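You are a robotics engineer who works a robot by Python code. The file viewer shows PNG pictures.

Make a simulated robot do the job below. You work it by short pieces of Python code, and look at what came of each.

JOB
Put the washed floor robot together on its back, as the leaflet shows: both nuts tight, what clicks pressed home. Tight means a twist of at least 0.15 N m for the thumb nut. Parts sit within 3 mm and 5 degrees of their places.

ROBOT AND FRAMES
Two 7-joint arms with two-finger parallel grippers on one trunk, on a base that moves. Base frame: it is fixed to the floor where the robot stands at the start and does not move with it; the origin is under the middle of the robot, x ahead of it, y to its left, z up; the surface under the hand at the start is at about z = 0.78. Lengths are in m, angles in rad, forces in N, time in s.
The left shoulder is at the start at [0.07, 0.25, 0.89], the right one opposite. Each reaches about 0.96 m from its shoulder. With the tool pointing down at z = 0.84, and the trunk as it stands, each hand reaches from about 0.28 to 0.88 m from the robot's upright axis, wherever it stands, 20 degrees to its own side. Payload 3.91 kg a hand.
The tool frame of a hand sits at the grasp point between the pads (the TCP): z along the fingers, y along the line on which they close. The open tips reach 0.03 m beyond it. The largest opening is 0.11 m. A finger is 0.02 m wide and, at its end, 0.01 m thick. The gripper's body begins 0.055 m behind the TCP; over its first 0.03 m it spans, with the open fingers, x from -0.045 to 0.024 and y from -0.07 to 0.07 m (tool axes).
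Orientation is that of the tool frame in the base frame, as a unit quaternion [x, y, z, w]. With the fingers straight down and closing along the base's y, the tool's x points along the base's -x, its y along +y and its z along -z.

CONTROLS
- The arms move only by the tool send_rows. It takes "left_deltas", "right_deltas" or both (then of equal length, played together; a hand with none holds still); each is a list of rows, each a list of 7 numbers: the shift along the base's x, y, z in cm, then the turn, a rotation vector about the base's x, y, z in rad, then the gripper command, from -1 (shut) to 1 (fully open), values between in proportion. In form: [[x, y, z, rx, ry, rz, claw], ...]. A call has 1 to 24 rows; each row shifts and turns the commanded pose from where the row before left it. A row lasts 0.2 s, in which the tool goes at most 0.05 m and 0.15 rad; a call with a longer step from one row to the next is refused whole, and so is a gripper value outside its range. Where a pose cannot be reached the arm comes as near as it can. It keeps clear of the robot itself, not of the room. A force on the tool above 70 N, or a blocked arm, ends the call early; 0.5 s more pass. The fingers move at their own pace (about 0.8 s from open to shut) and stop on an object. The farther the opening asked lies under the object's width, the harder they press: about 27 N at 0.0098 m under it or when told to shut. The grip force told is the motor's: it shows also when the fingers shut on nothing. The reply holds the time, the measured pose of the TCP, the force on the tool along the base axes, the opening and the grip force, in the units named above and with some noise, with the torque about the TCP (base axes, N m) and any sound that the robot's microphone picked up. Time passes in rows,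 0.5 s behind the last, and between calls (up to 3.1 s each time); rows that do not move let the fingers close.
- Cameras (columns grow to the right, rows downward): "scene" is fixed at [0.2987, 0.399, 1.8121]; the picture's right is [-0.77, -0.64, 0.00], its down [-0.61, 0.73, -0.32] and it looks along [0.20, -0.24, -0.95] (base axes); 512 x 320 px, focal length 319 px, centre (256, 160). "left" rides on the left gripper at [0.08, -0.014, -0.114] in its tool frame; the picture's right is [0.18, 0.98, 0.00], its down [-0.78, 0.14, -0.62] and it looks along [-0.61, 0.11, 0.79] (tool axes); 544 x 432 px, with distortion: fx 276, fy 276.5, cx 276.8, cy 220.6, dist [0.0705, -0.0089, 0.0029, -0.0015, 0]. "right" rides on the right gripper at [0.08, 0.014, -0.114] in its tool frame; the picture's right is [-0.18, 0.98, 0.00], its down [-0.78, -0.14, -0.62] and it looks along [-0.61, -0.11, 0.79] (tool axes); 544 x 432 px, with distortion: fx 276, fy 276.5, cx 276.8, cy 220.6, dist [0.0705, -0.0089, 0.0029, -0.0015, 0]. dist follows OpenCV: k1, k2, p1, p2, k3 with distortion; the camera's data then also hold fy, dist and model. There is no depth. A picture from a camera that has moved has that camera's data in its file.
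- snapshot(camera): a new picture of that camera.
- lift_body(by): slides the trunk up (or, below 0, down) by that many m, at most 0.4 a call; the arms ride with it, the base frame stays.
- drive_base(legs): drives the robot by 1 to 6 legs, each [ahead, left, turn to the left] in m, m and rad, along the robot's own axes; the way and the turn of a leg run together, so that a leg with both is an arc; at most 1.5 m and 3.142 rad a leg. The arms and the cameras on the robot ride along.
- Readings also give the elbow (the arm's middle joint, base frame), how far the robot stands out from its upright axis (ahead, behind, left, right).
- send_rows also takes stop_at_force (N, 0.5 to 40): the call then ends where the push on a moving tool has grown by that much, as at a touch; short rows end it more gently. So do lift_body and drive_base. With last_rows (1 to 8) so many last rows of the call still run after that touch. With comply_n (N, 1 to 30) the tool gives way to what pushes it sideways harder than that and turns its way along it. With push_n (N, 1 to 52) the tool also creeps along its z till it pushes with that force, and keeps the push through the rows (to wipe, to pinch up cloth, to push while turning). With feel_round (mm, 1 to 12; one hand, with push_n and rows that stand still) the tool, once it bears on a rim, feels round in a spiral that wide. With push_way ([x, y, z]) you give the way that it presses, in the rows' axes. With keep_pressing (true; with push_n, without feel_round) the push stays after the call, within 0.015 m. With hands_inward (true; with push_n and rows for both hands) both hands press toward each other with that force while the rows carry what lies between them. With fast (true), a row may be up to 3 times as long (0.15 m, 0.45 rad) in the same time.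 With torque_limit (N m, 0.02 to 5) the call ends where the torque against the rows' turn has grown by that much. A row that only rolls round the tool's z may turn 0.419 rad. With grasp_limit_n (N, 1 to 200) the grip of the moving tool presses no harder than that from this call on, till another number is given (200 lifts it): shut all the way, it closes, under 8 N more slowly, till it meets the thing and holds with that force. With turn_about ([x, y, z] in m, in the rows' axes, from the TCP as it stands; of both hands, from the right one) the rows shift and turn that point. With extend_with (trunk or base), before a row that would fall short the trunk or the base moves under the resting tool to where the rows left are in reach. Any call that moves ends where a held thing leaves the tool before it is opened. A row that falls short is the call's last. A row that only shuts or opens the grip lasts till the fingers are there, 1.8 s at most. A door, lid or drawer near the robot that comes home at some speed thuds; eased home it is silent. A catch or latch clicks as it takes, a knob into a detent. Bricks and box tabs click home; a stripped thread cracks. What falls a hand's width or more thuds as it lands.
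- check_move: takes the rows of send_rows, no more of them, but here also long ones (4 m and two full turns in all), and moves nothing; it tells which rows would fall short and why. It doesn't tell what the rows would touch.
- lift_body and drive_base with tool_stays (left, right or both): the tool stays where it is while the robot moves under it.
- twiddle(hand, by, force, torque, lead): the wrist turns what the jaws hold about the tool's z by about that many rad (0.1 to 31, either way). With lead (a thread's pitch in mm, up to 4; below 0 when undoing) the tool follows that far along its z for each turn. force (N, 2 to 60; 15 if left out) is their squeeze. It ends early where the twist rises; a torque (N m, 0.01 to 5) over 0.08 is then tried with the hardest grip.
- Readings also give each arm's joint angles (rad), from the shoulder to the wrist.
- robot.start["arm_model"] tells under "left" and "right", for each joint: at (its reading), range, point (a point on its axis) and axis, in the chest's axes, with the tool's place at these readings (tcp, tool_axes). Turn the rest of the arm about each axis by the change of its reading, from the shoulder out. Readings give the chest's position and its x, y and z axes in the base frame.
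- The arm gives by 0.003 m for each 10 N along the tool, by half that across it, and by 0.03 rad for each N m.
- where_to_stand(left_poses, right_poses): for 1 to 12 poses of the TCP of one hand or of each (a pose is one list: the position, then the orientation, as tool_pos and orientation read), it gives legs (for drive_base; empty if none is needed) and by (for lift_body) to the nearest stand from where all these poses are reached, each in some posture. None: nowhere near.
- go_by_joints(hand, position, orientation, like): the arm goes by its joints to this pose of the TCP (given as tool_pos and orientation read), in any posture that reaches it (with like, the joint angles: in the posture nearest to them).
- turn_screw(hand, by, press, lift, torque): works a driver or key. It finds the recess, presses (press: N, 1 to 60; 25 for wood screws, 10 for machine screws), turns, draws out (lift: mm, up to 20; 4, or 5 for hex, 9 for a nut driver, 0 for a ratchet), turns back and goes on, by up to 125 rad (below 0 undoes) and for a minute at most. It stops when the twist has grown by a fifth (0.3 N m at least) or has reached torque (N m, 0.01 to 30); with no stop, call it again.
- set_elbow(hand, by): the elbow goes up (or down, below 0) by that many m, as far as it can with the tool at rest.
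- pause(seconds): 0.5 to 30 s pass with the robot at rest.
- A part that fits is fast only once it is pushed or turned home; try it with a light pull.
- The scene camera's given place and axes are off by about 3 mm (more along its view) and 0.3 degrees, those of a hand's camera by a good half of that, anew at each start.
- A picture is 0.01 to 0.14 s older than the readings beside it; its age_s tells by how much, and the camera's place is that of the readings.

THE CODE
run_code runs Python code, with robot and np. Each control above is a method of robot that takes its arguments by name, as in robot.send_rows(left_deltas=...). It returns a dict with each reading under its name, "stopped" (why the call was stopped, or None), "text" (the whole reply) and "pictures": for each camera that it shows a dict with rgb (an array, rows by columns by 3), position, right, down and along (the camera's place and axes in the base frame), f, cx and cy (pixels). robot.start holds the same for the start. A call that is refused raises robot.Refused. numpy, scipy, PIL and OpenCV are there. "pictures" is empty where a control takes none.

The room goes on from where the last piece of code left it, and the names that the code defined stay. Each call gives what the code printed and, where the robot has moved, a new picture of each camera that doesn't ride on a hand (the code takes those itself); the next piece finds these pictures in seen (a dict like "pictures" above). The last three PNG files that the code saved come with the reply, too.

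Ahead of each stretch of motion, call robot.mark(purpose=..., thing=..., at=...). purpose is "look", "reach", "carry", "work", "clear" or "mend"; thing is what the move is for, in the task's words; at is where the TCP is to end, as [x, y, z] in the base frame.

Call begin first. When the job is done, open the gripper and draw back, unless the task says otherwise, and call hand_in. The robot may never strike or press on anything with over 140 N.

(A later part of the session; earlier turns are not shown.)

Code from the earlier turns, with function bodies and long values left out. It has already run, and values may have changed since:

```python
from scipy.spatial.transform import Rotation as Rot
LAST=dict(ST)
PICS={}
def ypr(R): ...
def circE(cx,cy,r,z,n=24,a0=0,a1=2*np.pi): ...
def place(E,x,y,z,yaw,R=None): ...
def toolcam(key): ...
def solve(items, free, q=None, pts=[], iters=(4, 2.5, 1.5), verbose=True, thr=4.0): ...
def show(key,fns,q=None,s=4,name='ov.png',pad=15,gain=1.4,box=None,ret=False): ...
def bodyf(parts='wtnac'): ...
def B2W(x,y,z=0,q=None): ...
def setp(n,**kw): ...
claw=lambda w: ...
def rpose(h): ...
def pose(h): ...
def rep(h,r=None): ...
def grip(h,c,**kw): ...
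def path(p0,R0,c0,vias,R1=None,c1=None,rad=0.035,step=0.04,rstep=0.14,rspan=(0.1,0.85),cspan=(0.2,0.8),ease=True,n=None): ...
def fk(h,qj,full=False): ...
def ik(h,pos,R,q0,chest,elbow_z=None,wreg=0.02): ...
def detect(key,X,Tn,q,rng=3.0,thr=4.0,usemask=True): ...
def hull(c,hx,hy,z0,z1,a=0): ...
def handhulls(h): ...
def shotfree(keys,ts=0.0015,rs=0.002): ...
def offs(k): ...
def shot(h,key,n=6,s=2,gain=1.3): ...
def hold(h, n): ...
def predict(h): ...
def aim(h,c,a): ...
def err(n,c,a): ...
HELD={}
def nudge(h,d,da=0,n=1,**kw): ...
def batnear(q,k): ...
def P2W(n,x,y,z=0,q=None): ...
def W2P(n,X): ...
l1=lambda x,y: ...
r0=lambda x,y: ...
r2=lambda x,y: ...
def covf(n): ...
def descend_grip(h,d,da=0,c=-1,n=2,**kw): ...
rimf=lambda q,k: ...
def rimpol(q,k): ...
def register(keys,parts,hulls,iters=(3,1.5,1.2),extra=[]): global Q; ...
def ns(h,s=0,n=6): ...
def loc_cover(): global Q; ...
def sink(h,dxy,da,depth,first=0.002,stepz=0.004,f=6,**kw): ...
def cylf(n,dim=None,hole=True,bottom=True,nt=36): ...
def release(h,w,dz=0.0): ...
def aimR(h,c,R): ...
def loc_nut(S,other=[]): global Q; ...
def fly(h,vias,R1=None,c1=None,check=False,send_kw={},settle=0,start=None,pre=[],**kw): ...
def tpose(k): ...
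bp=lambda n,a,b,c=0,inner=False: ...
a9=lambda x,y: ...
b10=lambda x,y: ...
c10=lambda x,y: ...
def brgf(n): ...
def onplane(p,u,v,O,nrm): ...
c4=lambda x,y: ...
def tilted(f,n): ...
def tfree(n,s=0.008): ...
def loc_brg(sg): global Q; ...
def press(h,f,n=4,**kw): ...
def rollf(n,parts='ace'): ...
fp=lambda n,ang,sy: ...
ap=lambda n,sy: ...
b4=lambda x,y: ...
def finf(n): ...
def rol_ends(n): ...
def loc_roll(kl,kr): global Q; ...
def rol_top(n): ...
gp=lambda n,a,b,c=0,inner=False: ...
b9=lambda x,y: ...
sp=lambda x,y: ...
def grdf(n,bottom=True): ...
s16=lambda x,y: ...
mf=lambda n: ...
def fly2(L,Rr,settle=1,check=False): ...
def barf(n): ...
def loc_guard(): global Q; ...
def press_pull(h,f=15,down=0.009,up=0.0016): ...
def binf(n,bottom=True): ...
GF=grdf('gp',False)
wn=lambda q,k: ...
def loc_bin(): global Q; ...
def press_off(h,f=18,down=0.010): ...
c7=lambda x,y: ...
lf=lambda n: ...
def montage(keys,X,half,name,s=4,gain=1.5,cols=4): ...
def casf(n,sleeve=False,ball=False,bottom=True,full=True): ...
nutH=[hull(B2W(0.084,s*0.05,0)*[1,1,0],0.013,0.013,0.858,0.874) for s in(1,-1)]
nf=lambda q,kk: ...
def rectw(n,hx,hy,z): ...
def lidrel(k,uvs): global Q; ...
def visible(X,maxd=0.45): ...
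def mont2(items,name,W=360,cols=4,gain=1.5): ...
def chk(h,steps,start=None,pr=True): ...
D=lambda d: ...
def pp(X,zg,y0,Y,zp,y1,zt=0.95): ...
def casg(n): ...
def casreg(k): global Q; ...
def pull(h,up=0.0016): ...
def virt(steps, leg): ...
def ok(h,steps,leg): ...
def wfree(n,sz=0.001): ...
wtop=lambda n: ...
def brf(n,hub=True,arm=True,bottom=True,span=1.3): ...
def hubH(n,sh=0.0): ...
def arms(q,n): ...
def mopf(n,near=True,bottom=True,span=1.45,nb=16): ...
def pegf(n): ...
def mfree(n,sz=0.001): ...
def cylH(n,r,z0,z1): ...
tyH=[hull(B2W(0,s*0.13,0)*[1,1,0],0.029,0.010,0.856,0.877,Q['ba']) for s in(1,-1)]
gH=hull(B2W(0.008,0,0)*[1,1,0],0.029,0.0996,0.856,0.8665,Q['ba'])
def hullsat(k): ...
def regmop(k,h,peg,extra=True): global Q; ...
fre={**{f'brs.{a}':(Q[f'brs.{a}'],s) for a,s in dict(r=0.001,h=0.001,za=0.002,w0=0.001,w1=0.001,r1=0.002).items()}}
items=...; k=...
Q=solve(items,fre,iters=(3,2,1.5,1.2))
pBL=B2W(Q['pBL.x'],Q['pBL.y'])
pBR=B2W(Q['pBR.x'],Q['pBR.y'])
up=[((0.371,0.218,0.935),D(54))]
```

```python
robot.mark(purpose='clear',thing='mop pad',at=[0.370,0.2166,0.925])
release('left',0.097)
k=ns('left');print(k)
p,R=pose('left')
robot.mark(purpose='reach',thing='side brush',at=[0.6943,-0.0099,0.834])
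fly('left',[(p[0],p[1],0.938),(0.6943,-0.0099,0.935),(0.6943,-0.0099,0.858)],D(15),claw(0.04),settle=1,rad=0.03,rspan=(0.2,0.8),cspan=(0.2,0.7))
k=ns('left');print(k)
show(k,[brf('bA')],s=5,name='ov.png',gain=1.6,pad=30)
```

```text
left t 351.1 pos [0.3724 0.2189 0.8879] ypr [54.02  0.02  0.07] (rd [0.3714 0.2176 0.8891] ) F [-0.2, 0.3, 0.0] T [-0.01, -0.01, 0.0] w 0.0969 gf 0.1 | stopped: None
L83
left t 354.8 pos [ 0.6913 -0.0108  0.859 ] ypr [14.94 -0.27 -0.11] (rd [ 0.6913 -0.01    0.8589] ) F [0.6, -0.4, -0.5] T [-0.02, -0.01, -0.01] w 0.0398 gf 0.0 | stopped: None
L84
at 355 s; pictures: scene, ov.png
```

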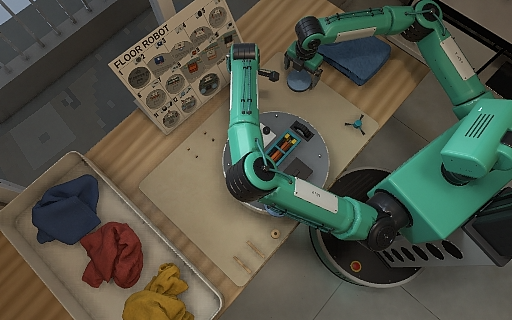

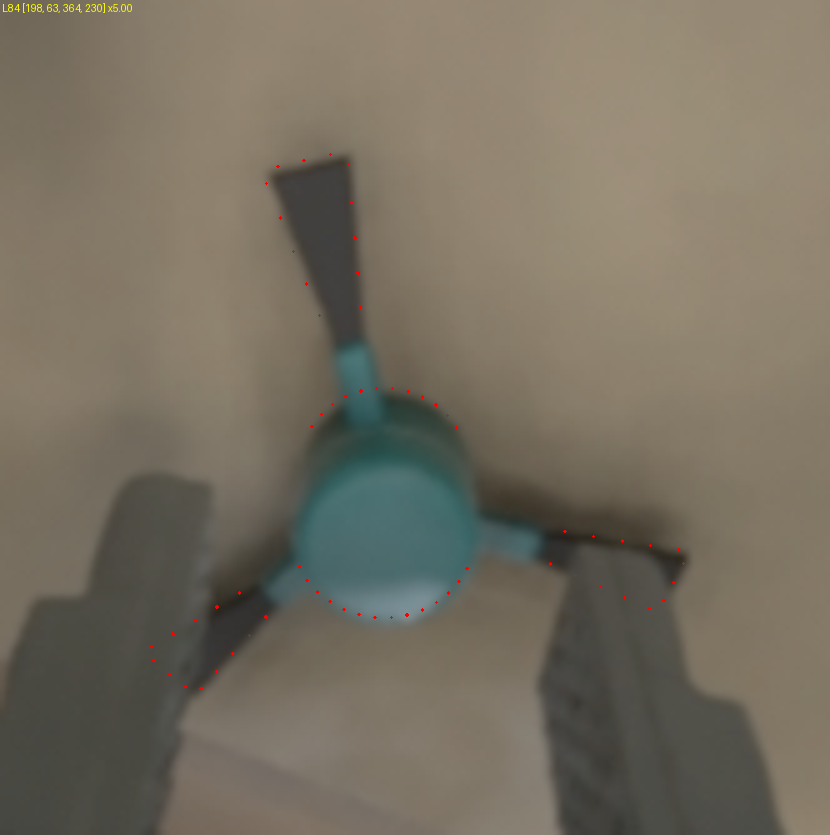

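```python
k='L84';hh=handhulls('left')
def bfit(k,n,h,sz=0.001,iters=(3,2,1.5),bottom=True):
    global Q
    hh=handhulls(h)
    Q=solve([(k,brf(n,arm=False,bottom=bottom),hh),(k,brf(n,hub=False),hh+[hubH(n)])],wfree(n,sz),iters=iters)
setp('sh',x=Q['bA.x'],y=Q['bA.y'],z=0.814,a=Q['bA.a'])
bfit(k,'sh','left')
p,R=tpose(k);g=np.array([Q['sh.x'],Q['sh.y'],Q['sh.z']-0.0085+0.0287]);print(g-p)
assert np.abs((g-p)[:2]).max()<0.006
r=descend_grip('left',g-p,n=2)
k=ns('left');print(k)
bfit(k,'sh','left',iters=(4,3,2,1.5))
hold('left','sh');print(HELD['left'])
show(k,[brf('sh')],s=4,name='ov2.png',gain=1.6,pad=30)
```

```text
L84:22/0.22 L84:17/0.16
sh.x=0.6946(0.3), sh.y=-0.0094(0.2), sh.z=0.8135(0.6), sh.a=1.6914(4.5)
[ 0.0033  0.0015 -0.0252]
left t 356.0 pos [ 0.6974 -0.0091  0.834 ] ypr [15.03 -0.2  -0.11] (rd [ 0.6962 -0.0094  0.8335] ) F [-0.3, 0.1, 0.0] T [0.04, 0.01, 0.02] w 0.0221 gf 27.0 | stopped: None
L85
L85:15/0.15 L85:13/0.26
sh.x=0.6961(0.3), sh.y=-0.0097(0.2), sh.z=0.8144(0.5), sh.a=1.6882(6.5)
('sh', array([ 0.0015, -0.0002,  0.0196]), np.float64(1.4259533005365002))
at 356 s; pictures: scene, ov2.png
```

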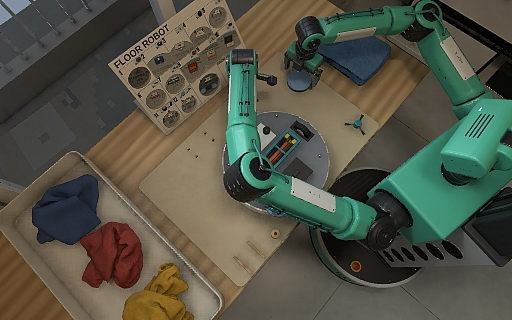

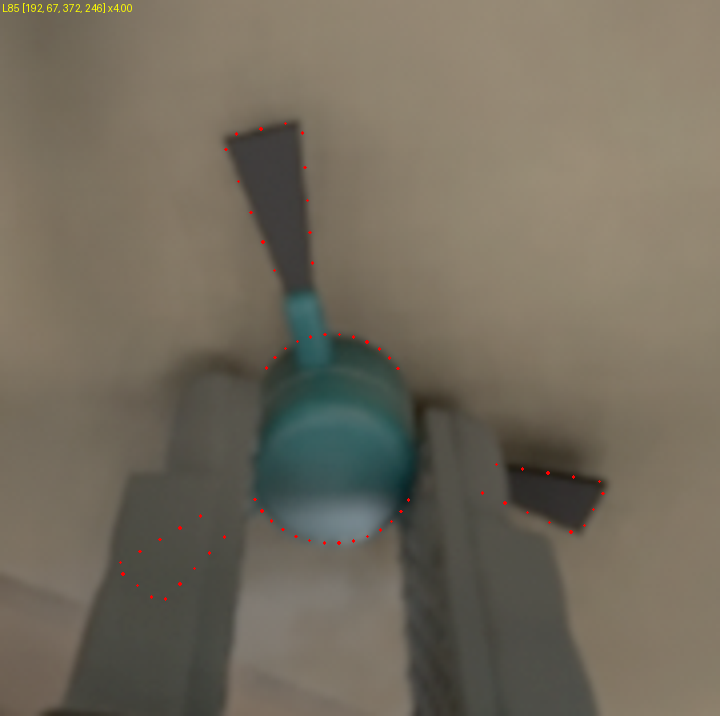

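```python
p,R=pose('left');Rt=Rot.from_euler('z',np.radians(150)+Q['ba']-Q['sh.a'])*R
T=aimR('left',B2W(Q['pBL.x'],Q['pBL.y'],0.0205+0.0145),Rt)
robot.mark(purpose='carry',thing='side brush',at=(T-[0,0,0.0145]).tolist())
fly('left',[(p[0],p[1],0.942),(T[0],T[1],0.942),T],Rt,None,settle=2,rad=0.028,rspan=(0.15,0.85))
k=ns('left');predict('left');print(k)
def seed(k,h):
    for i in range(3): Q[f'{k}.t{i}']=float(np.array(LAST[h+'_tool_pos'])[i]-toolcam(k)[0][i])*0.6;Q[f'{k}.r{i}']=0.
seed(k,'left')
show(k,[brf('sh'),bodyf('w'),covf('c3'),GF,rimf],s=2.5,name='ov.png',box=(0,0,544,300),gain=1.7)
```

```text
left t 359.1 pos [0.5642 0.2223 0.9112] ypr [65.86 -0.41  0.08] (rd [0.5642 0.2227 0.9123] ) F [-0.3, 0.2, -0.5] T [0.03, 0.02, -0.02] w 0.0221 gf 26.5 | stopped: None
L86
at 359 s; pictures: scene, ov.png
```

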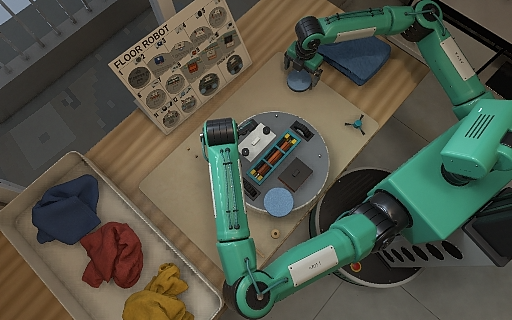

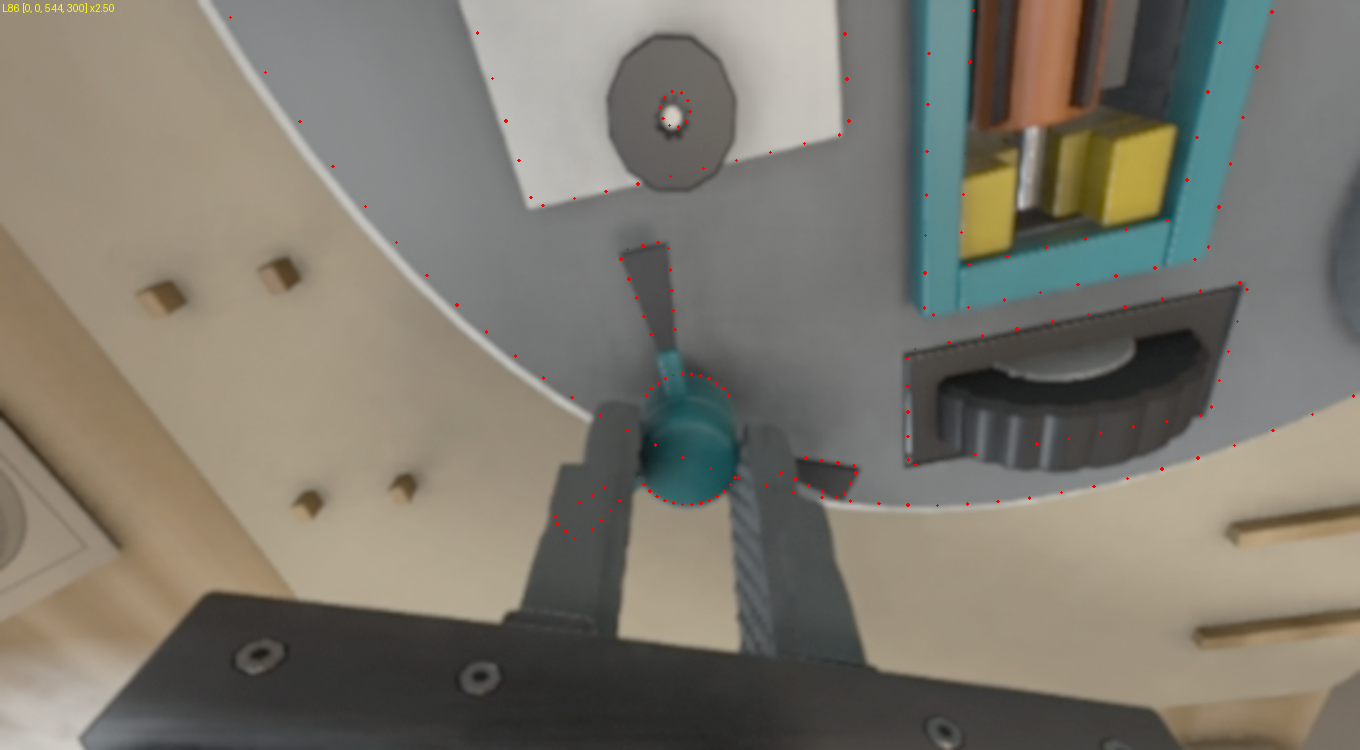

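```python
def regbr(k,h,peg,init=None,a=150):
    global Q
    hh=handhulls(h);predict(h);n=HELD[h][0];seed(k,h)
    if init is not None:
        for i in range(3): Q[f'{k}.t{i}']=init[i]
    bH=cylH(n,0.013,Q[n+'.z']-0.021,Q[n+'.z'])
    aH=[hull(P2W(n,0.028*np.cos(t),0.028*np.sin(t))*[1,1,0],0.017,0.006,Q[n+'.z']-0.014,Q[n+'.z']-0.011,Q[n+'.a']+t) for t in np.arange(3)*2*np.pi/3]
    M=hh+[bH]+aH
    Q=solve([(k,covf('c3'),M+nutH+[gH])],shotfree([k]),iters=(6,4,3,2),verbose=False)
    Q=solve([(k,rimf,M+tyH),(k,bodyf('w'),M+[gH]+tyH),(k,covf('c3'),M+nutH+[gH])],shotfree([k]),iters=(1.5,1.2,1.2));offs(k)
    tp,tR=tpose(k);c=tp+tR.apply(HELD[h][1]);setp(n,x=c[0],y=c[1],z=c[2])
    goal=B2W(Q[peg+'.x'],Q[peg+'.y'],0.0205);print('by grasp',((c-goal)*1000).round(2),np.degrees(ypr(tR)).round(2))
    bfit(k,n,h,0.0006,iters=(2,1.5,1.2))
    d,_=err(n,goal,np.radians(a)+Q['ba'])
    show(k,[brf(n),bodyf('w'),covf('c3'),rimf],s=2.5,name='ov.png',box=(0,0,544,300),gain=1.7)
    return c-goal,d
regbr('L86','left','pBL')
```

```text
L86:24/0.08 L86:18/0.07 L86:14/0.09

L86 fit off mm [-1.4  0.2  0.1] rot mrad [ 0.3  0.5 -0.5] rd-cam [0.  0.4 1.1] [-1.5  0.5 -0.7]
by grasp [-2.1  -1.54 15.43] [65.84 -0.41  0.11]
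L86:8/0.11 L86:13/0.11
sh.x=0.5621(0.3), sh.y=0.2211(0.2), sh.z=0.8920(0.4), sh.a=2.5792(7.7)
ERR mm [-2.37 -1.74 15.71] deg 0.1
at 359 s; pictures: ov.png
```

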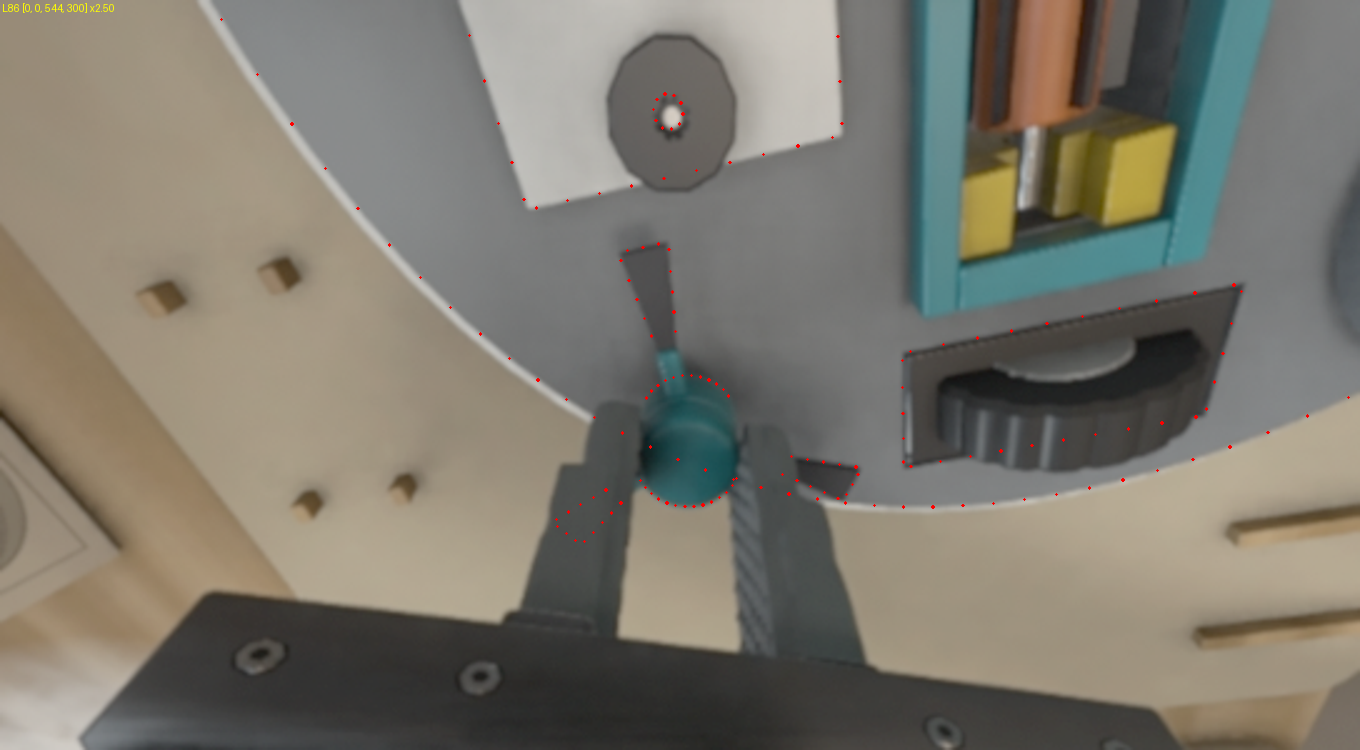

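```python
r=sink('left',(0.0021,0.0015),0,0.0185,first=0.0028,stepz=0.003,f=7)
k=ns('left');regbr(k,'left','pBL')
```

```text
left t 361.4 pos [0.5658 0.2258 0.8965] ypr [65.85 -0.54 -0.08] (rd [0.5655 0.2255 0.8973] ) F [1.0, 1.6, -1.4] T [0.06, -0.06, 0.03] w 0.0222 gf 27.0 | stopped: stopped in row 8 (left hand): the force on the tool changed by as much as was asked; the commanded pose now lies on the row's line, as far along as the tool got
   >> heard: snap / stopped in row 8 (left hand): the force on the tool changed by as much as was asked; the commanded pose now lies on the row's line, as far along as the tool got
L87:21/0.07 L87:18/0.09 L87:14/0.27

L87 fit off mm [-1.  -1.3  0.4] rot mrad [-0.8 -0.4  0.7] rd-cam [-0.3 -0.3  0.8] [ 0.8 -1.1  1.2]
by grasp [-0.05  0.35  0.94] [65.89 -0.5  -0.12]
L87:14/0.09 L87:13/0.08
sh.x=0.5643(0.2), sh.y=0.2231(0.2), sh.z=0.8775(0.4), sh.a=2.5772(6.3)
ERR mm [-0.21  0.26  1.15] deg -0.01
at 361 s; pictures: scene, ov.png
```

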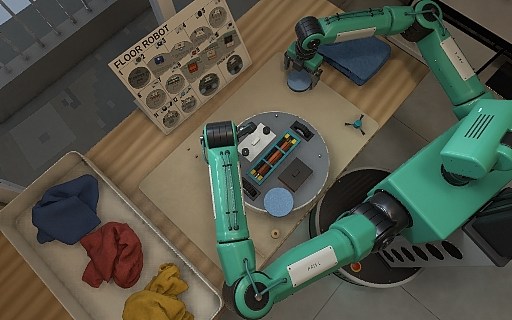

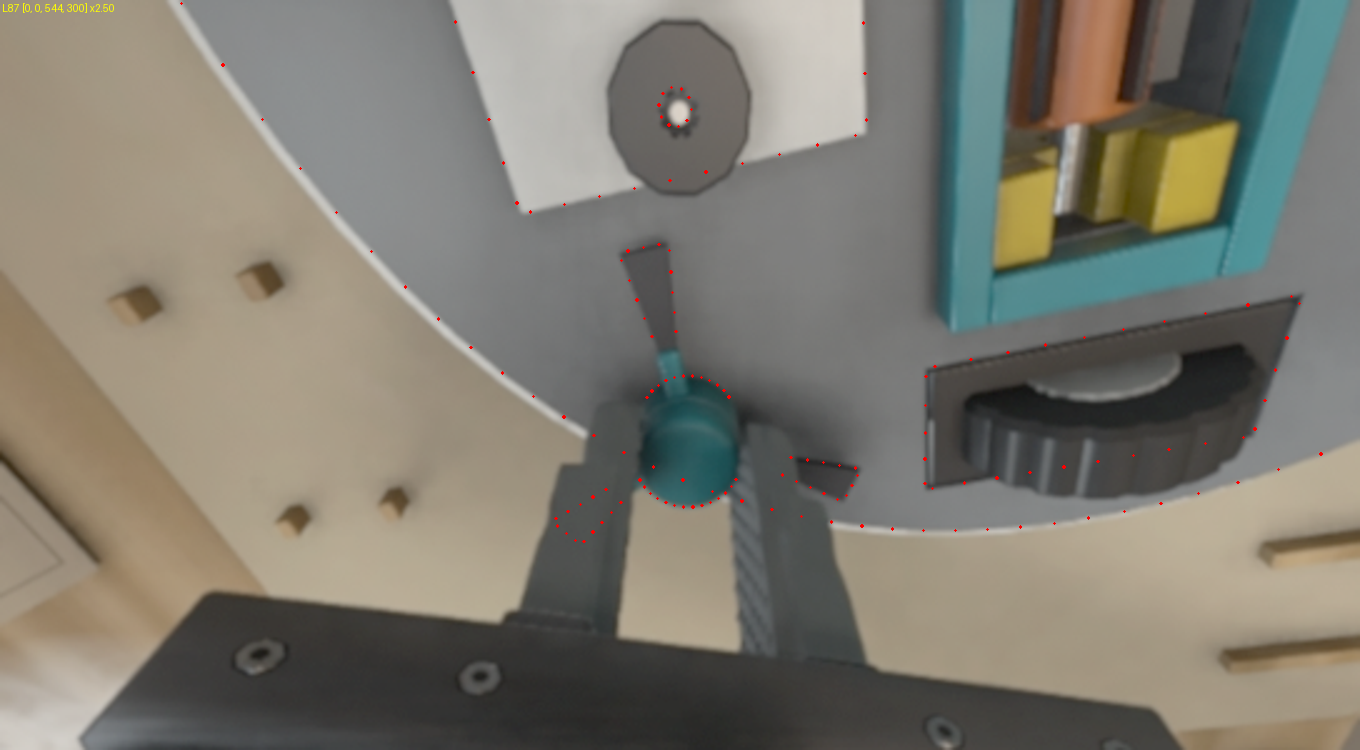

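```python
robot.mark(purpose='work',thing='side brush',at=[0.5658,0.2258,0.897])
r=pull('left',0.0012)
```

```text
left t 362.2 pos [0.5658 0.2257 0.8966] ypr [65.81 -0.56 -0.08] (rd [0.5655 0.2254 0.8973] ) F [1.5, 2.4, -1.2] T [0.12, -0.03, -0.02] w 0.0222 gf 26.9 | stopped: None
mean [1.77, 1.57, -2.08] dz mm 0.0
at 362 s; pictures: scene
```

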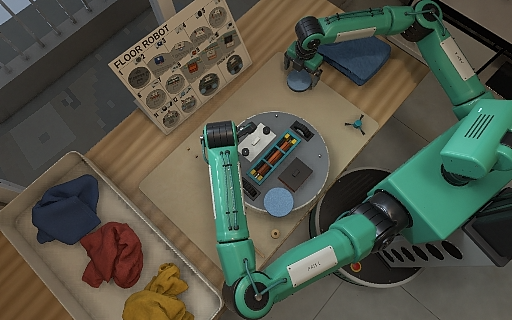

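```python
robot.mark(purpose='clear',thing='side brush',at=[0.52,0.38,1.02])
release('left',0.034)
k=ns('left');print(k)
p,R=pose('left')
fly('left',[(p[0],p[1],0.955),(0.52,0.38,1.02)],None,1.0,settle=0,rad=0.03,cspan=(0.3,0.9))
k=ns('right');print(k);hh=handhulls('right')
setp('mr',x=Q['m2.x'],y=Q['m2.y'],z=Q['m2.z'],a=0)
Q=solve([(k,mopf('mr',near=False,bottom=False),hh)],mfree('mr'),iters=(4,3,2,1.5))
p,R=tpose(k);g=np.array([Q['mr.x'],Q['mr.y'],Q['mr.z']-0.015+0.0035+0.0287]);print(g-p,np.degrees(ypr(R)))
show(k,[mopf('mr')],s=2,name='ov.png',box=(0,0,544,300),gain=1.6)
```

```text
left t 363.1 pos [0.5647 0.2259 0.8975] ypr [65.83 -0.41 -0.09] (rd [0.5645 0.2246 0.8974] ) F [-0.2, -0.9, 1.2] T [0.01, -0.01, -0.01] w 0.0344 gf 0.1 | stopped: None
L88
left t 365.0 pos [0.5202 0.3792 1.0211] ypr [65.69 -0.31 -0.13] (rd [0.5205 0.3787 1.021 ] ) F [0.3, -0.2, -0.8] T [0.0, 0.0, -0.01] w 0.11 gf 0.0 | stopped: None
R61
R61:40/0.13
mr.x=0.5980(0.1), mr.y=-0.1922(0.4), mr.z=0.8091(0.4)
[-0.0002  0.002  -0.0283] [92.2494  0.0601  0.5112]
at 365 s; pictures: scene, ov.png
```

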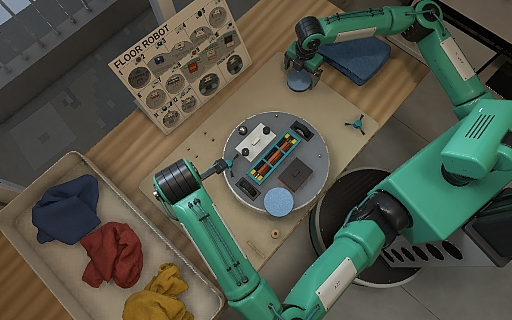

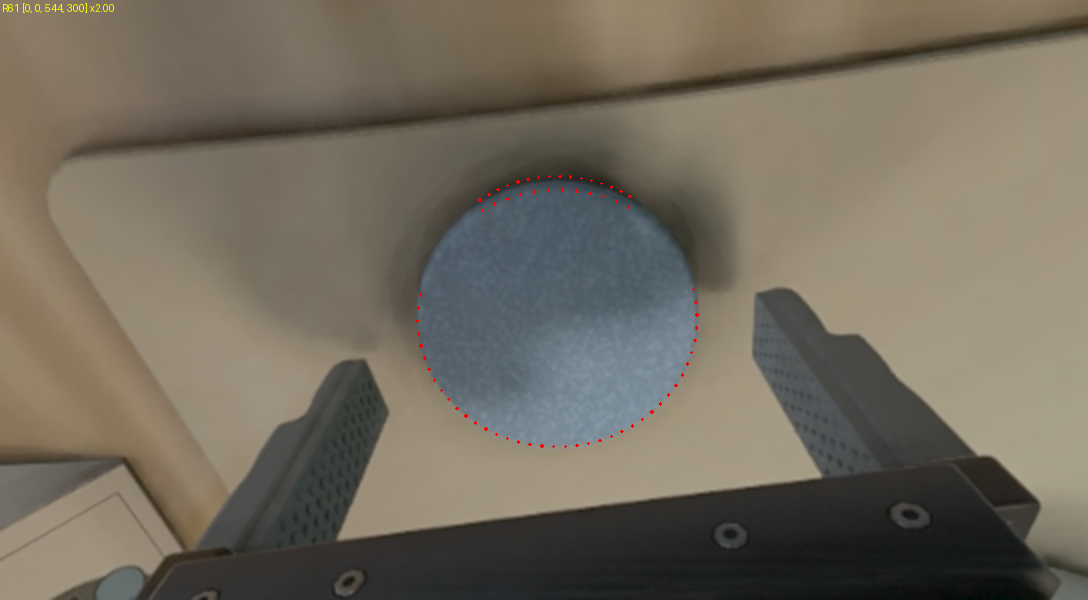

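```python
robot.mark(purpose='reach',thing='mop pad',at=g.tolist())
r=descend_grip('right',g-p,n=3)
k=ns('right');hh=handhulls('right');print(k)
Q=solve([(k,mopf('mr',bottom=False),hh)],mfree('mr'),iters=(4,3,2,1.5))
hold('right','mr');print(HELD['right'])
show(k,[mopf('mr')],s=4,name='ov2.png',gain=1.6,pad=40)
```

```text
right t 367.0 pos [ 0.5989 -0.1923  0.8272] ypr [92.32  0.31  0.66] (rd [ 0.599  -0.1919  0.8257] ) F [0.0, -0.6, 0.0] T [0.0, -0.03, 0.01] w 0.0863 gf 27.0 | stopped: None
R62
R62:21/0.14
mr.x=0.5980(0.2), mr.y=-0.1946(0.1), mr.z=0.8114(0.4)
('mr', array([0.0021, 0.0008, 0.0158]), np.float64(-1.6112939006525222))
at 367 s; pictures: scene, ov2.png
```

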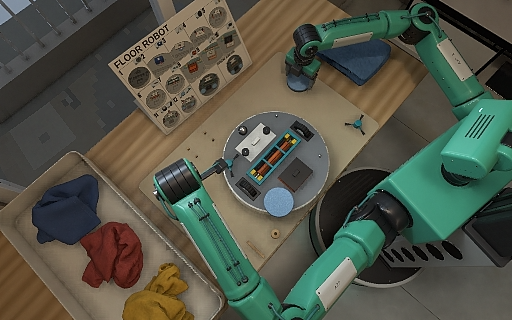

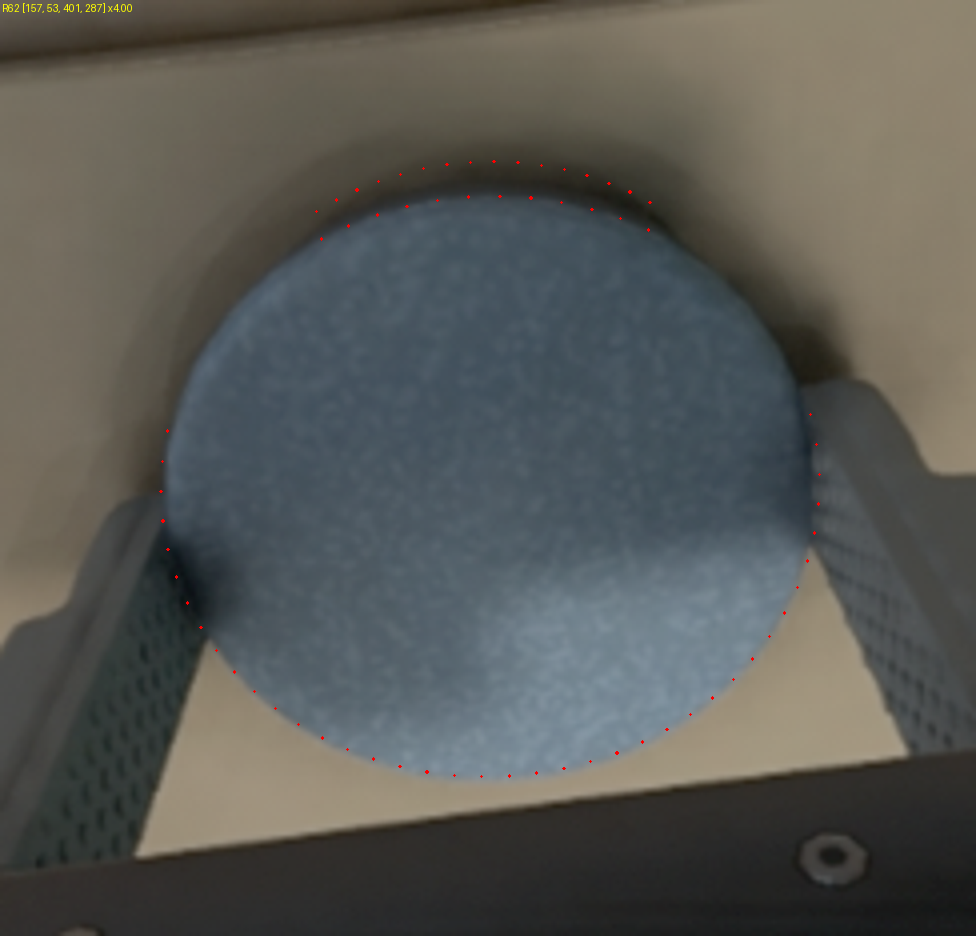

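```python
def mopg(n):
    Q0=dict(Q)
    def f(q,k):
        cl=np.array(PICS[k]['position'])-[Q0[n+'.x'],Q0[n+'.y'],Q0[n+'.z']];a=np.arctan2(cl[1],cl[0])
        sp=np.arccos(min(0.99,Q0['mop.r']/np.hypot(*cl[:2])))
        E=circE(0,0,q['mop.r'],0,50,a+sp+0.05,a+2*np.pi-sp-0.05)+circE(0,0,q['mop.r'],-q['mop.c'],14,a-sp+0.3,a+sp-0.3)
        return place(E,q[n+'.x'],q[n+'.y'],q[n+'.z'],0)
    return f
Q['mop.c']=0.006
setp('mq',x=0.5980,y=-0.1922,z=0.8091,a=0);setp('mr',x=0.5985,y=-0.1927,z=0.8095)
Q=solve([('R61',mopg('mq'),[]),('R62',mopg('mr'),[])],{**mfree('mq'),**mfree('mr',0.0015),'mop.c':(0.006,0.002)},iters=(3,2,1.5,1.2))
hold('right','mr');print(HELD['right'])
show('R62',[mopg('mr')],s=4,name='ov2.png',gain=1.6,pad=20)
```

```text
R61:64/0.16 R62:38/0.11
mq.x=0.5978(0.1), mq.y=-0.1930(0.2), mq.z=0.8100(0.2), mr.x=0.5982(0.1), mr.y=-0.1930(0.2), mr.z=0.8105(0.3), mop.c=0.0060(0.8)
('mr', array([0.0005, 0.0005, 0.0167]), np.float64(-1.6112939006525222))
at 367 s; pictures: ov2.png
```

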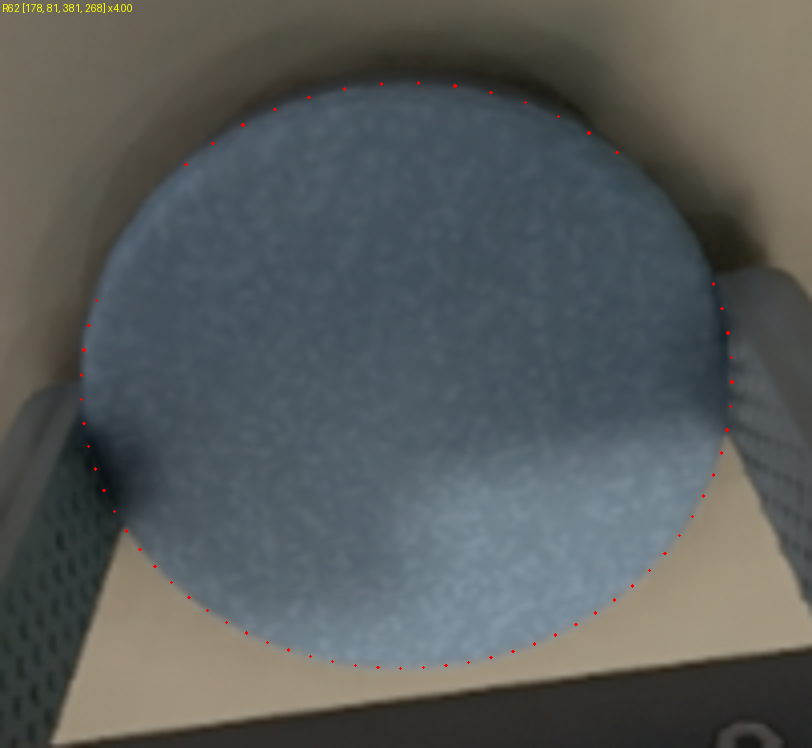

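```python
p,R=pose('right');Rt=R
T=aimR('right',B2W(Q['pMR.x'],Q['pMR.y'],0.0295),Rt)
robot.mark(purpose='carry',thing='mop pad',at=(T-[0,0,0.014]).tolist())
fly('right',[(p[0],p[1],0.936),(T[0],T[1],0.936),T],Rt,None,settle=2,rad=0.028)
k=ns('right');predict('right');print(k);seed(k,'right')
show(k,[mopg('mr'),bodyf('wn'),covf('c3'),GF,rimf,lf('lp')],s=2.5,name='ov.png',box=(0,0,544,300),gain=1.7)
```

```text
right t 370.4 pos [0.3619 0.0174 0.9042] ypr [92.12  0.28  0.65] (rd [0.3615 0.0183 0.9004] ) F [0.3, -0.3, -1.2] T [-0.01, -0.02, 0.02] w 0.0863 gf 26.8 | stopped: None
R63
at 370 s; pictures: scene, ov.png
```

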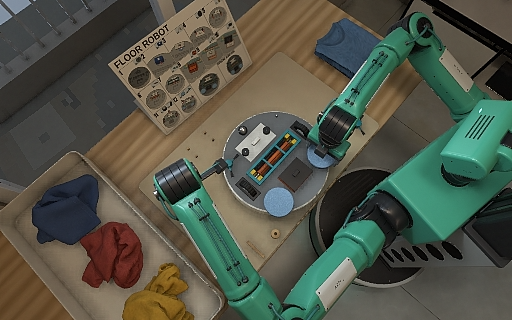

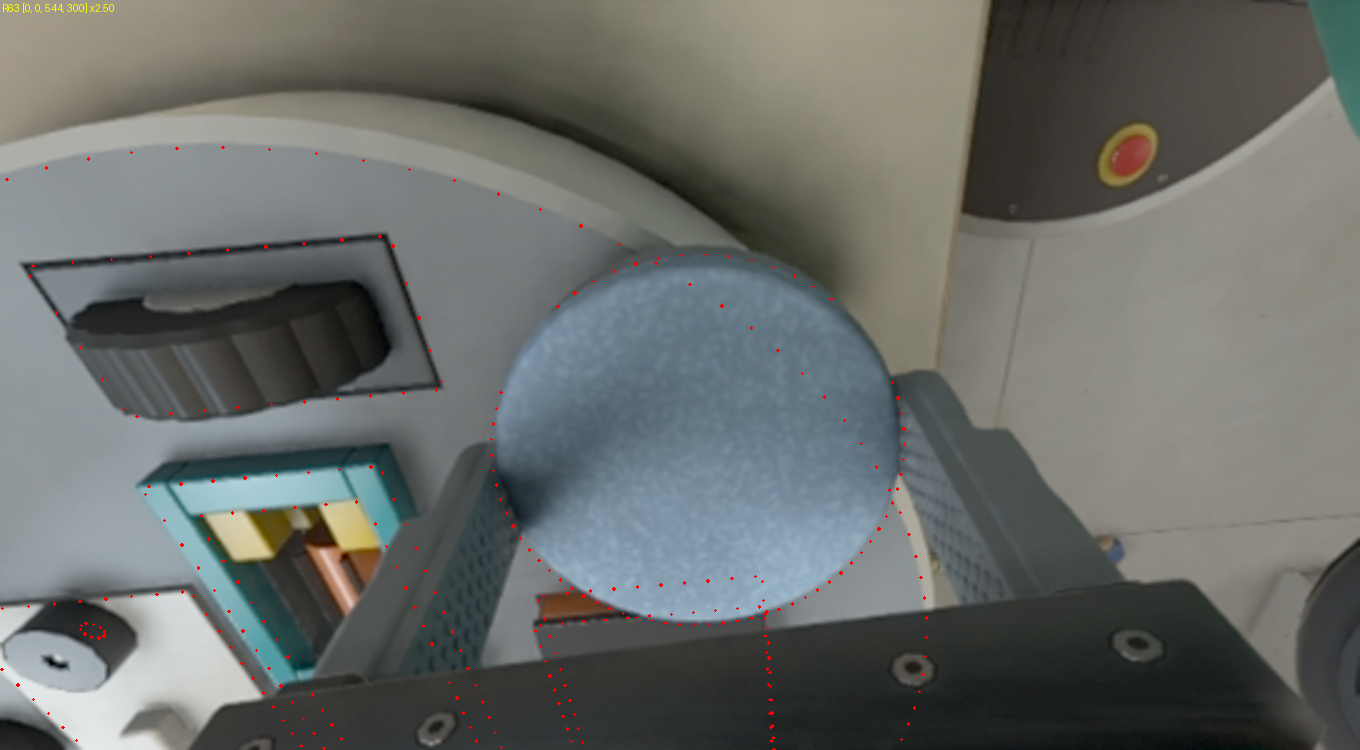

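```python
def regmop2(k,h,peg,init=None,it=(2,1.5,1.2)):
    global Q
    hh=handhulls(h);predict(h);n=HELD[h][0];seed(k,h)
    if init is not None:
        for i in range(3): Q[f'{k}.t{i}']=init[i]
    tp,tR=tpose(k);c=tp+tR.apply(HELD[h][1]);setp(n,x=c[0],y=c[1],z=c[2])
    mH=cylH(n,0.0465,Q[n+'.z']-0.015,Q[n+'.z'])
    Q=solve([(k,rimf,hh+[mH]),(k,lf('lp'),hh+[mH]),(k,covf('c3'),hh+nutH+[gH])],shotfree([k],ts=0.002),iters=(3,2),verbose=False)
    Q=solve([(k,rimf,hh+[mH]),(k,lf('lp'),hh+[mH]),(k,bodyf('w'),hh+[mH,gH]+tyH),(k,covf('c3'),hh+nutH+[gH])],shotfree([k],ts=0.002),iters=it);offs(k)
    tp,tR=tpose(k);c=tp+tR.apply(HELD[h][1]);setp(n,x=c[0],y=c[1],z=c[2])
    goal=B2W(Q[peg+'.x'],Q[peg+'.y'],0.015);print('by grasp',((c-goal)*1000).round(2),np.degrees(ypr(tR)).round(2))
    Q=solve([(k,mopf(n,bottom=True),hh)],mfree(n,0.0007),iters=(2,1.5,1.2))
    d,_=err(n,goal,Q[n+'.a'])
    show(k,[mopf(n),bodyf('wn'),covf('c3'),rimf,lf('lp')],s=3.8,name='ov.png',box=(0,30,390,300),gain=1.7)
    return c-goal,d
regmop2('R63','right','pMR')
```

```text
R63:13/0.06 R63:0/0.00 R63:18/0.07 R63:6/0.08

R63 fit off mm [ 0.1  1.3 -3.1] rot mrad [-0.4  0.2  1.3] rd-cam [-0.4  0.9 -3.8] [-0.5  0.1  1.2]
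by grasp [-1.03  0.98 13.47] [92.2   0.31  0.66]
R63:33/0.19
mr.x=0.3613(0.2), mr.y=0.0187(0.1), mr.z=0.8839(0.3)
ERR mm [-0.86  1.63 13.06] deg 0.0
at 370 s; pictures: ov.png
```

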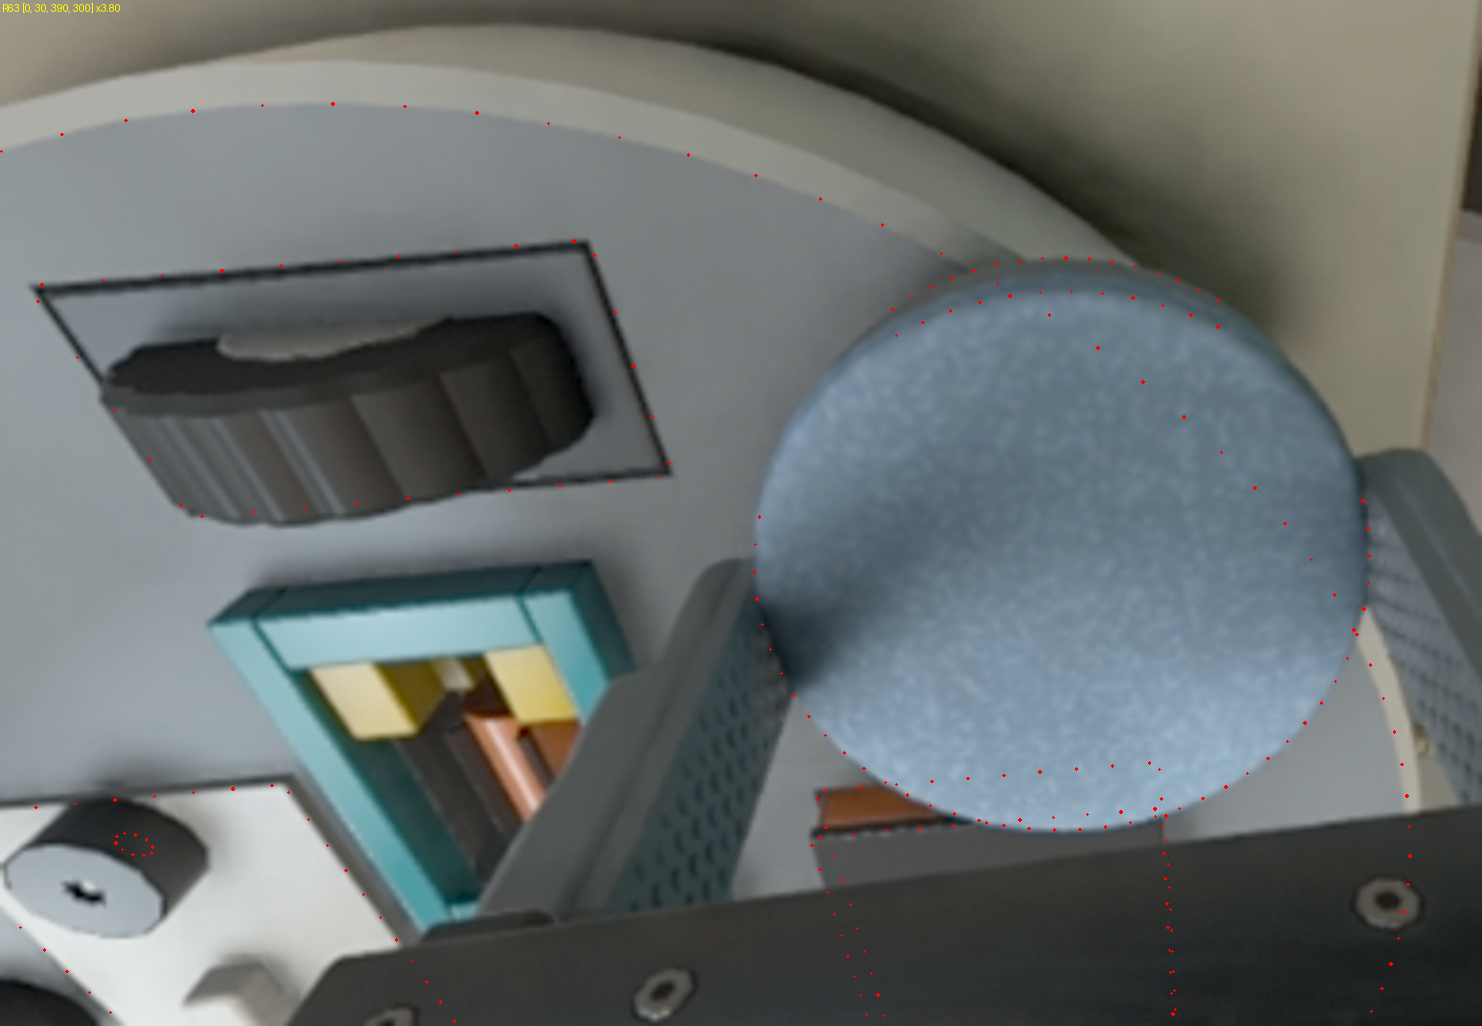

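```python
tp,tR=tpose('R63');HELD['right']=('mr',tR.inv().apply(np.array([Q['mr.x'],Q['mr.y'],Q['mr.z']])-tp),HELD['right'][2]);print(HELD['right'])
r=sink('right',(0.0009,-0.00145),0,0.0165,first=0.002,stepz=0.003,f=7)
k=ns('right');regmop2(k,'right','pMR')
```

```text
('mr', array([-0.0001,  0.0003,  0.0171]), np.float64(-1.6112939006525222))
right t 372.6 pos [0.3625 0.0166 0.8903] ypr [92.12  0.    0.57] (rd [0.3629 0.0159 0.8892] ) F [1.6, 1.6, -0.9] T [-0.04, -0.06, 0.02] w 0.0863 gf 26.5 | stopped: stopped in row 8 (right hand): the force on the tool changed by as much as was asked; the commanded pose now lies on the row's line, as far along as the tool got
   >> heard: snap / stopped in row 8 (right hand): the force on the tool changed by as much as was asked; the commanded pose now lies on the row's line, as far along as the tool got
R64:12/0.10 R64:0/0.00 R64:16/0.06 R64:4/0.06

R64 fit off mm [ 1.   0.6 -2. ] rot mrad [-0.3  0.   1. ] rd-cam [ 0.4 -0.7 -1.1] [-2.5 -1.6 -0.2]
by grasp [0.81 0.31 0.26] [92.17  0.02  0.58]
R64:37/0.22
mr.x=0.3630(0.1), mr.y=0.0174(0.1), mr.z=0.8710(0.3)
ERR mm [0.93 0.35 0.15] deg 0.0
at 373 s; pictures: scene, ov.png
```

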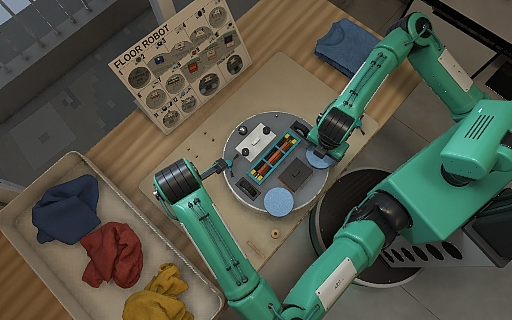

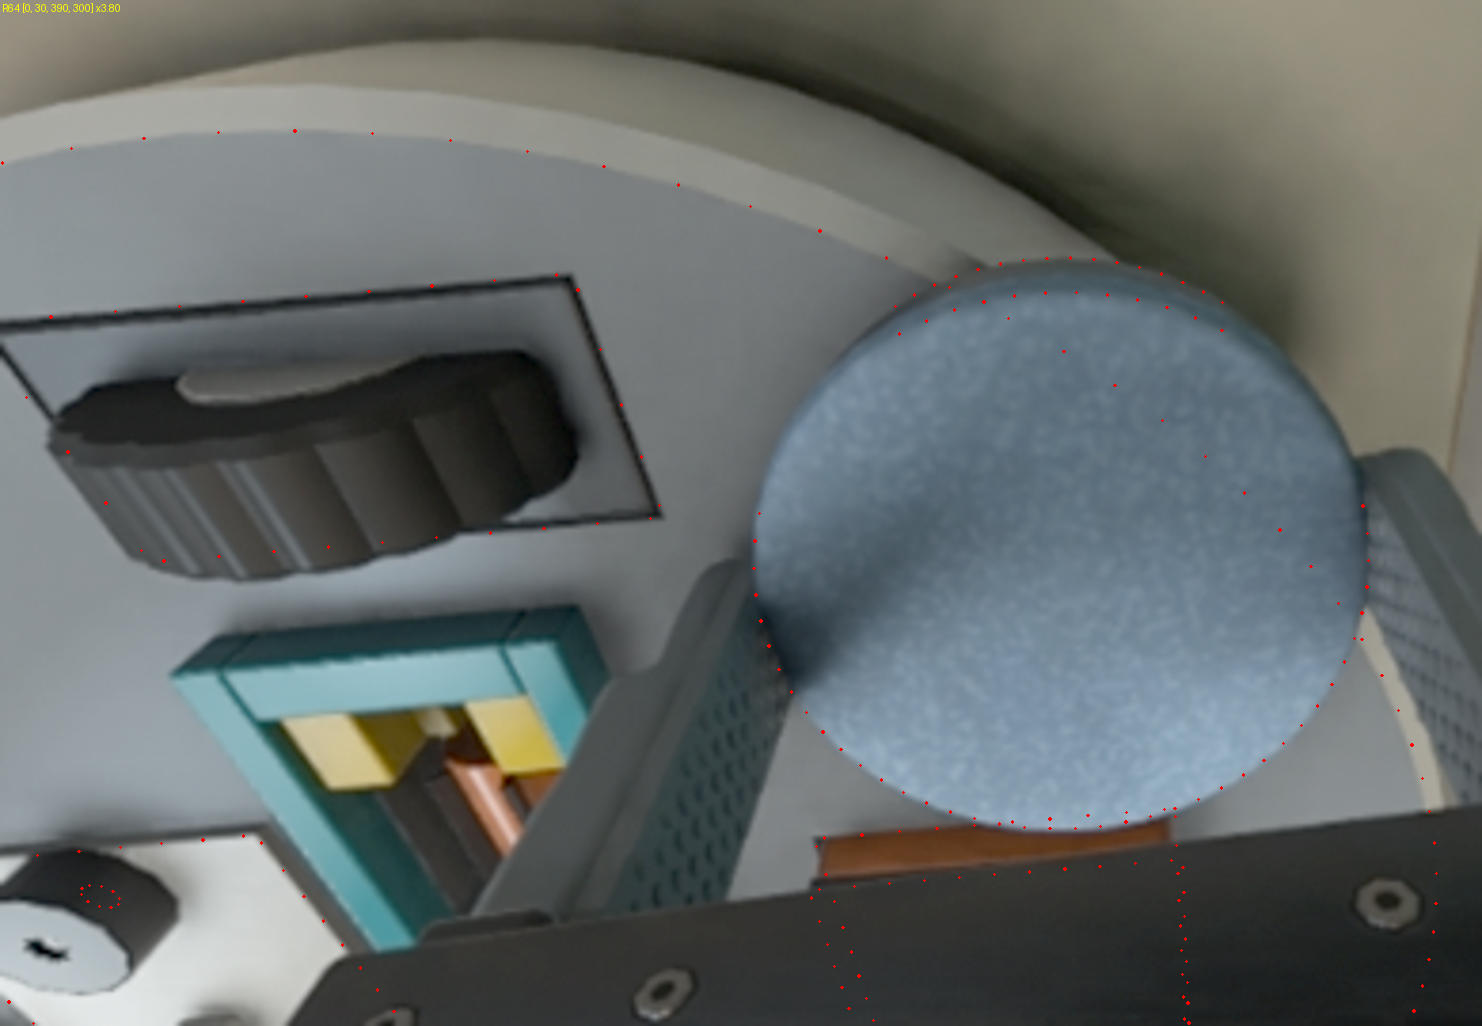

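```python
robot.mark(purpose='work',thing='mop pad',at=[0.3625,0.0166,0.89])
r=pull('right',0.0014)
upR=[((0.3625,0.0166,0.935),D(92))]
for y0 in (92,80): chk('right',upR+pp((0.3356,-0.1815),0.834,y0,pBR,0.897,y0-10.2,zt=0.935))
```

```text
right t 373.5 pos [0.3625 0.0166 0.8902] ypr [92.12  0.01  0.58] (rd [0.3629 0.0158 0.8892] ) F [2.7, 1.2, -2.4] T [0.03, -0.04, 0.0] w 0.0863 gf 27.1 | stopped: None
mean [2.31, 2.18, -2.17] dz mm 0.0
every row is in reach
every row is in reach
at 374 s; pictures: scene
```

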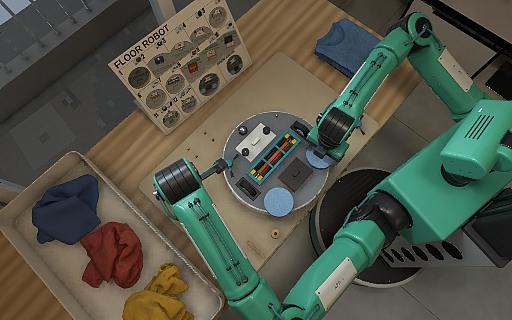

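```python
robot.mark(purpose='clear',thing='mop pad',at=[0.3625,0.0166,0.92])
release('right',0.097)
k=ns('right');print(k)
p,R=pose('right')
robot.mark(purpose='reach',thing='side brush',at=[0.3356,-0.1815,0.834])
fly('right',[(p[0],p[1],0.932),(0.3356,-0.1815,0.92),(0.3356,-0.1815,0.858)],D(90),claw(0.04),settle=1,rad=0.025,rspan=(0.2,0.8),cspan=(0.3,0.8))
k=ns('right');print(k)
setp('sr',x=Q['bB.x'],y=Q['bB.y'],z=0.8143,a=Q['bB.a'])
bfit(k,'sr','right',iters=(4,3,2,1.5))
p,R=tpose(k);g=np.array([Q['sr.x'],Q['sr.y'],Q['sr.z']-0.0085+0.0287]);print(g-p,np.array(LAST['right_tool_pos'])-p)
show(k,[brf('sr')],s=5,name='ov.png',gain=1.6,pad=30)
```

```text
right t 374.1 pos [0.3601 0.0152 0.8913] ypr [92.36  0.06  0.71] (rd [0.3615 0.017  0.8904] ) F [0.0, 0.3, -0.4] T [0.0, -0.01, -0.01] w 0.0975 gf 0.1 | stopped: None
R65
right t 376.7 pos [ 0.3353 -0.1808  0.858 ] ypr [90.02  0.37 -0.12] (rd [ 0.3359 -0.1801  0.8565] ) F [0.5, 0.1, -0.5] T [-0.01, -0.01, 0.0] w 0.0395 gf 0.0 | stopped: None
R66
R66:17/0.11 R66:14/0.08
sr.x=0.3350(0.1), sr.y=-0.1823(0.2), sr.z=0.8151(0.5), sr.a=0.6561(4.8)
[-0.0003 -0.0015 -0.0227] [ 0.0006  0.0007 -0.0015]
at 377 s; pictures: scene, ov.png
```

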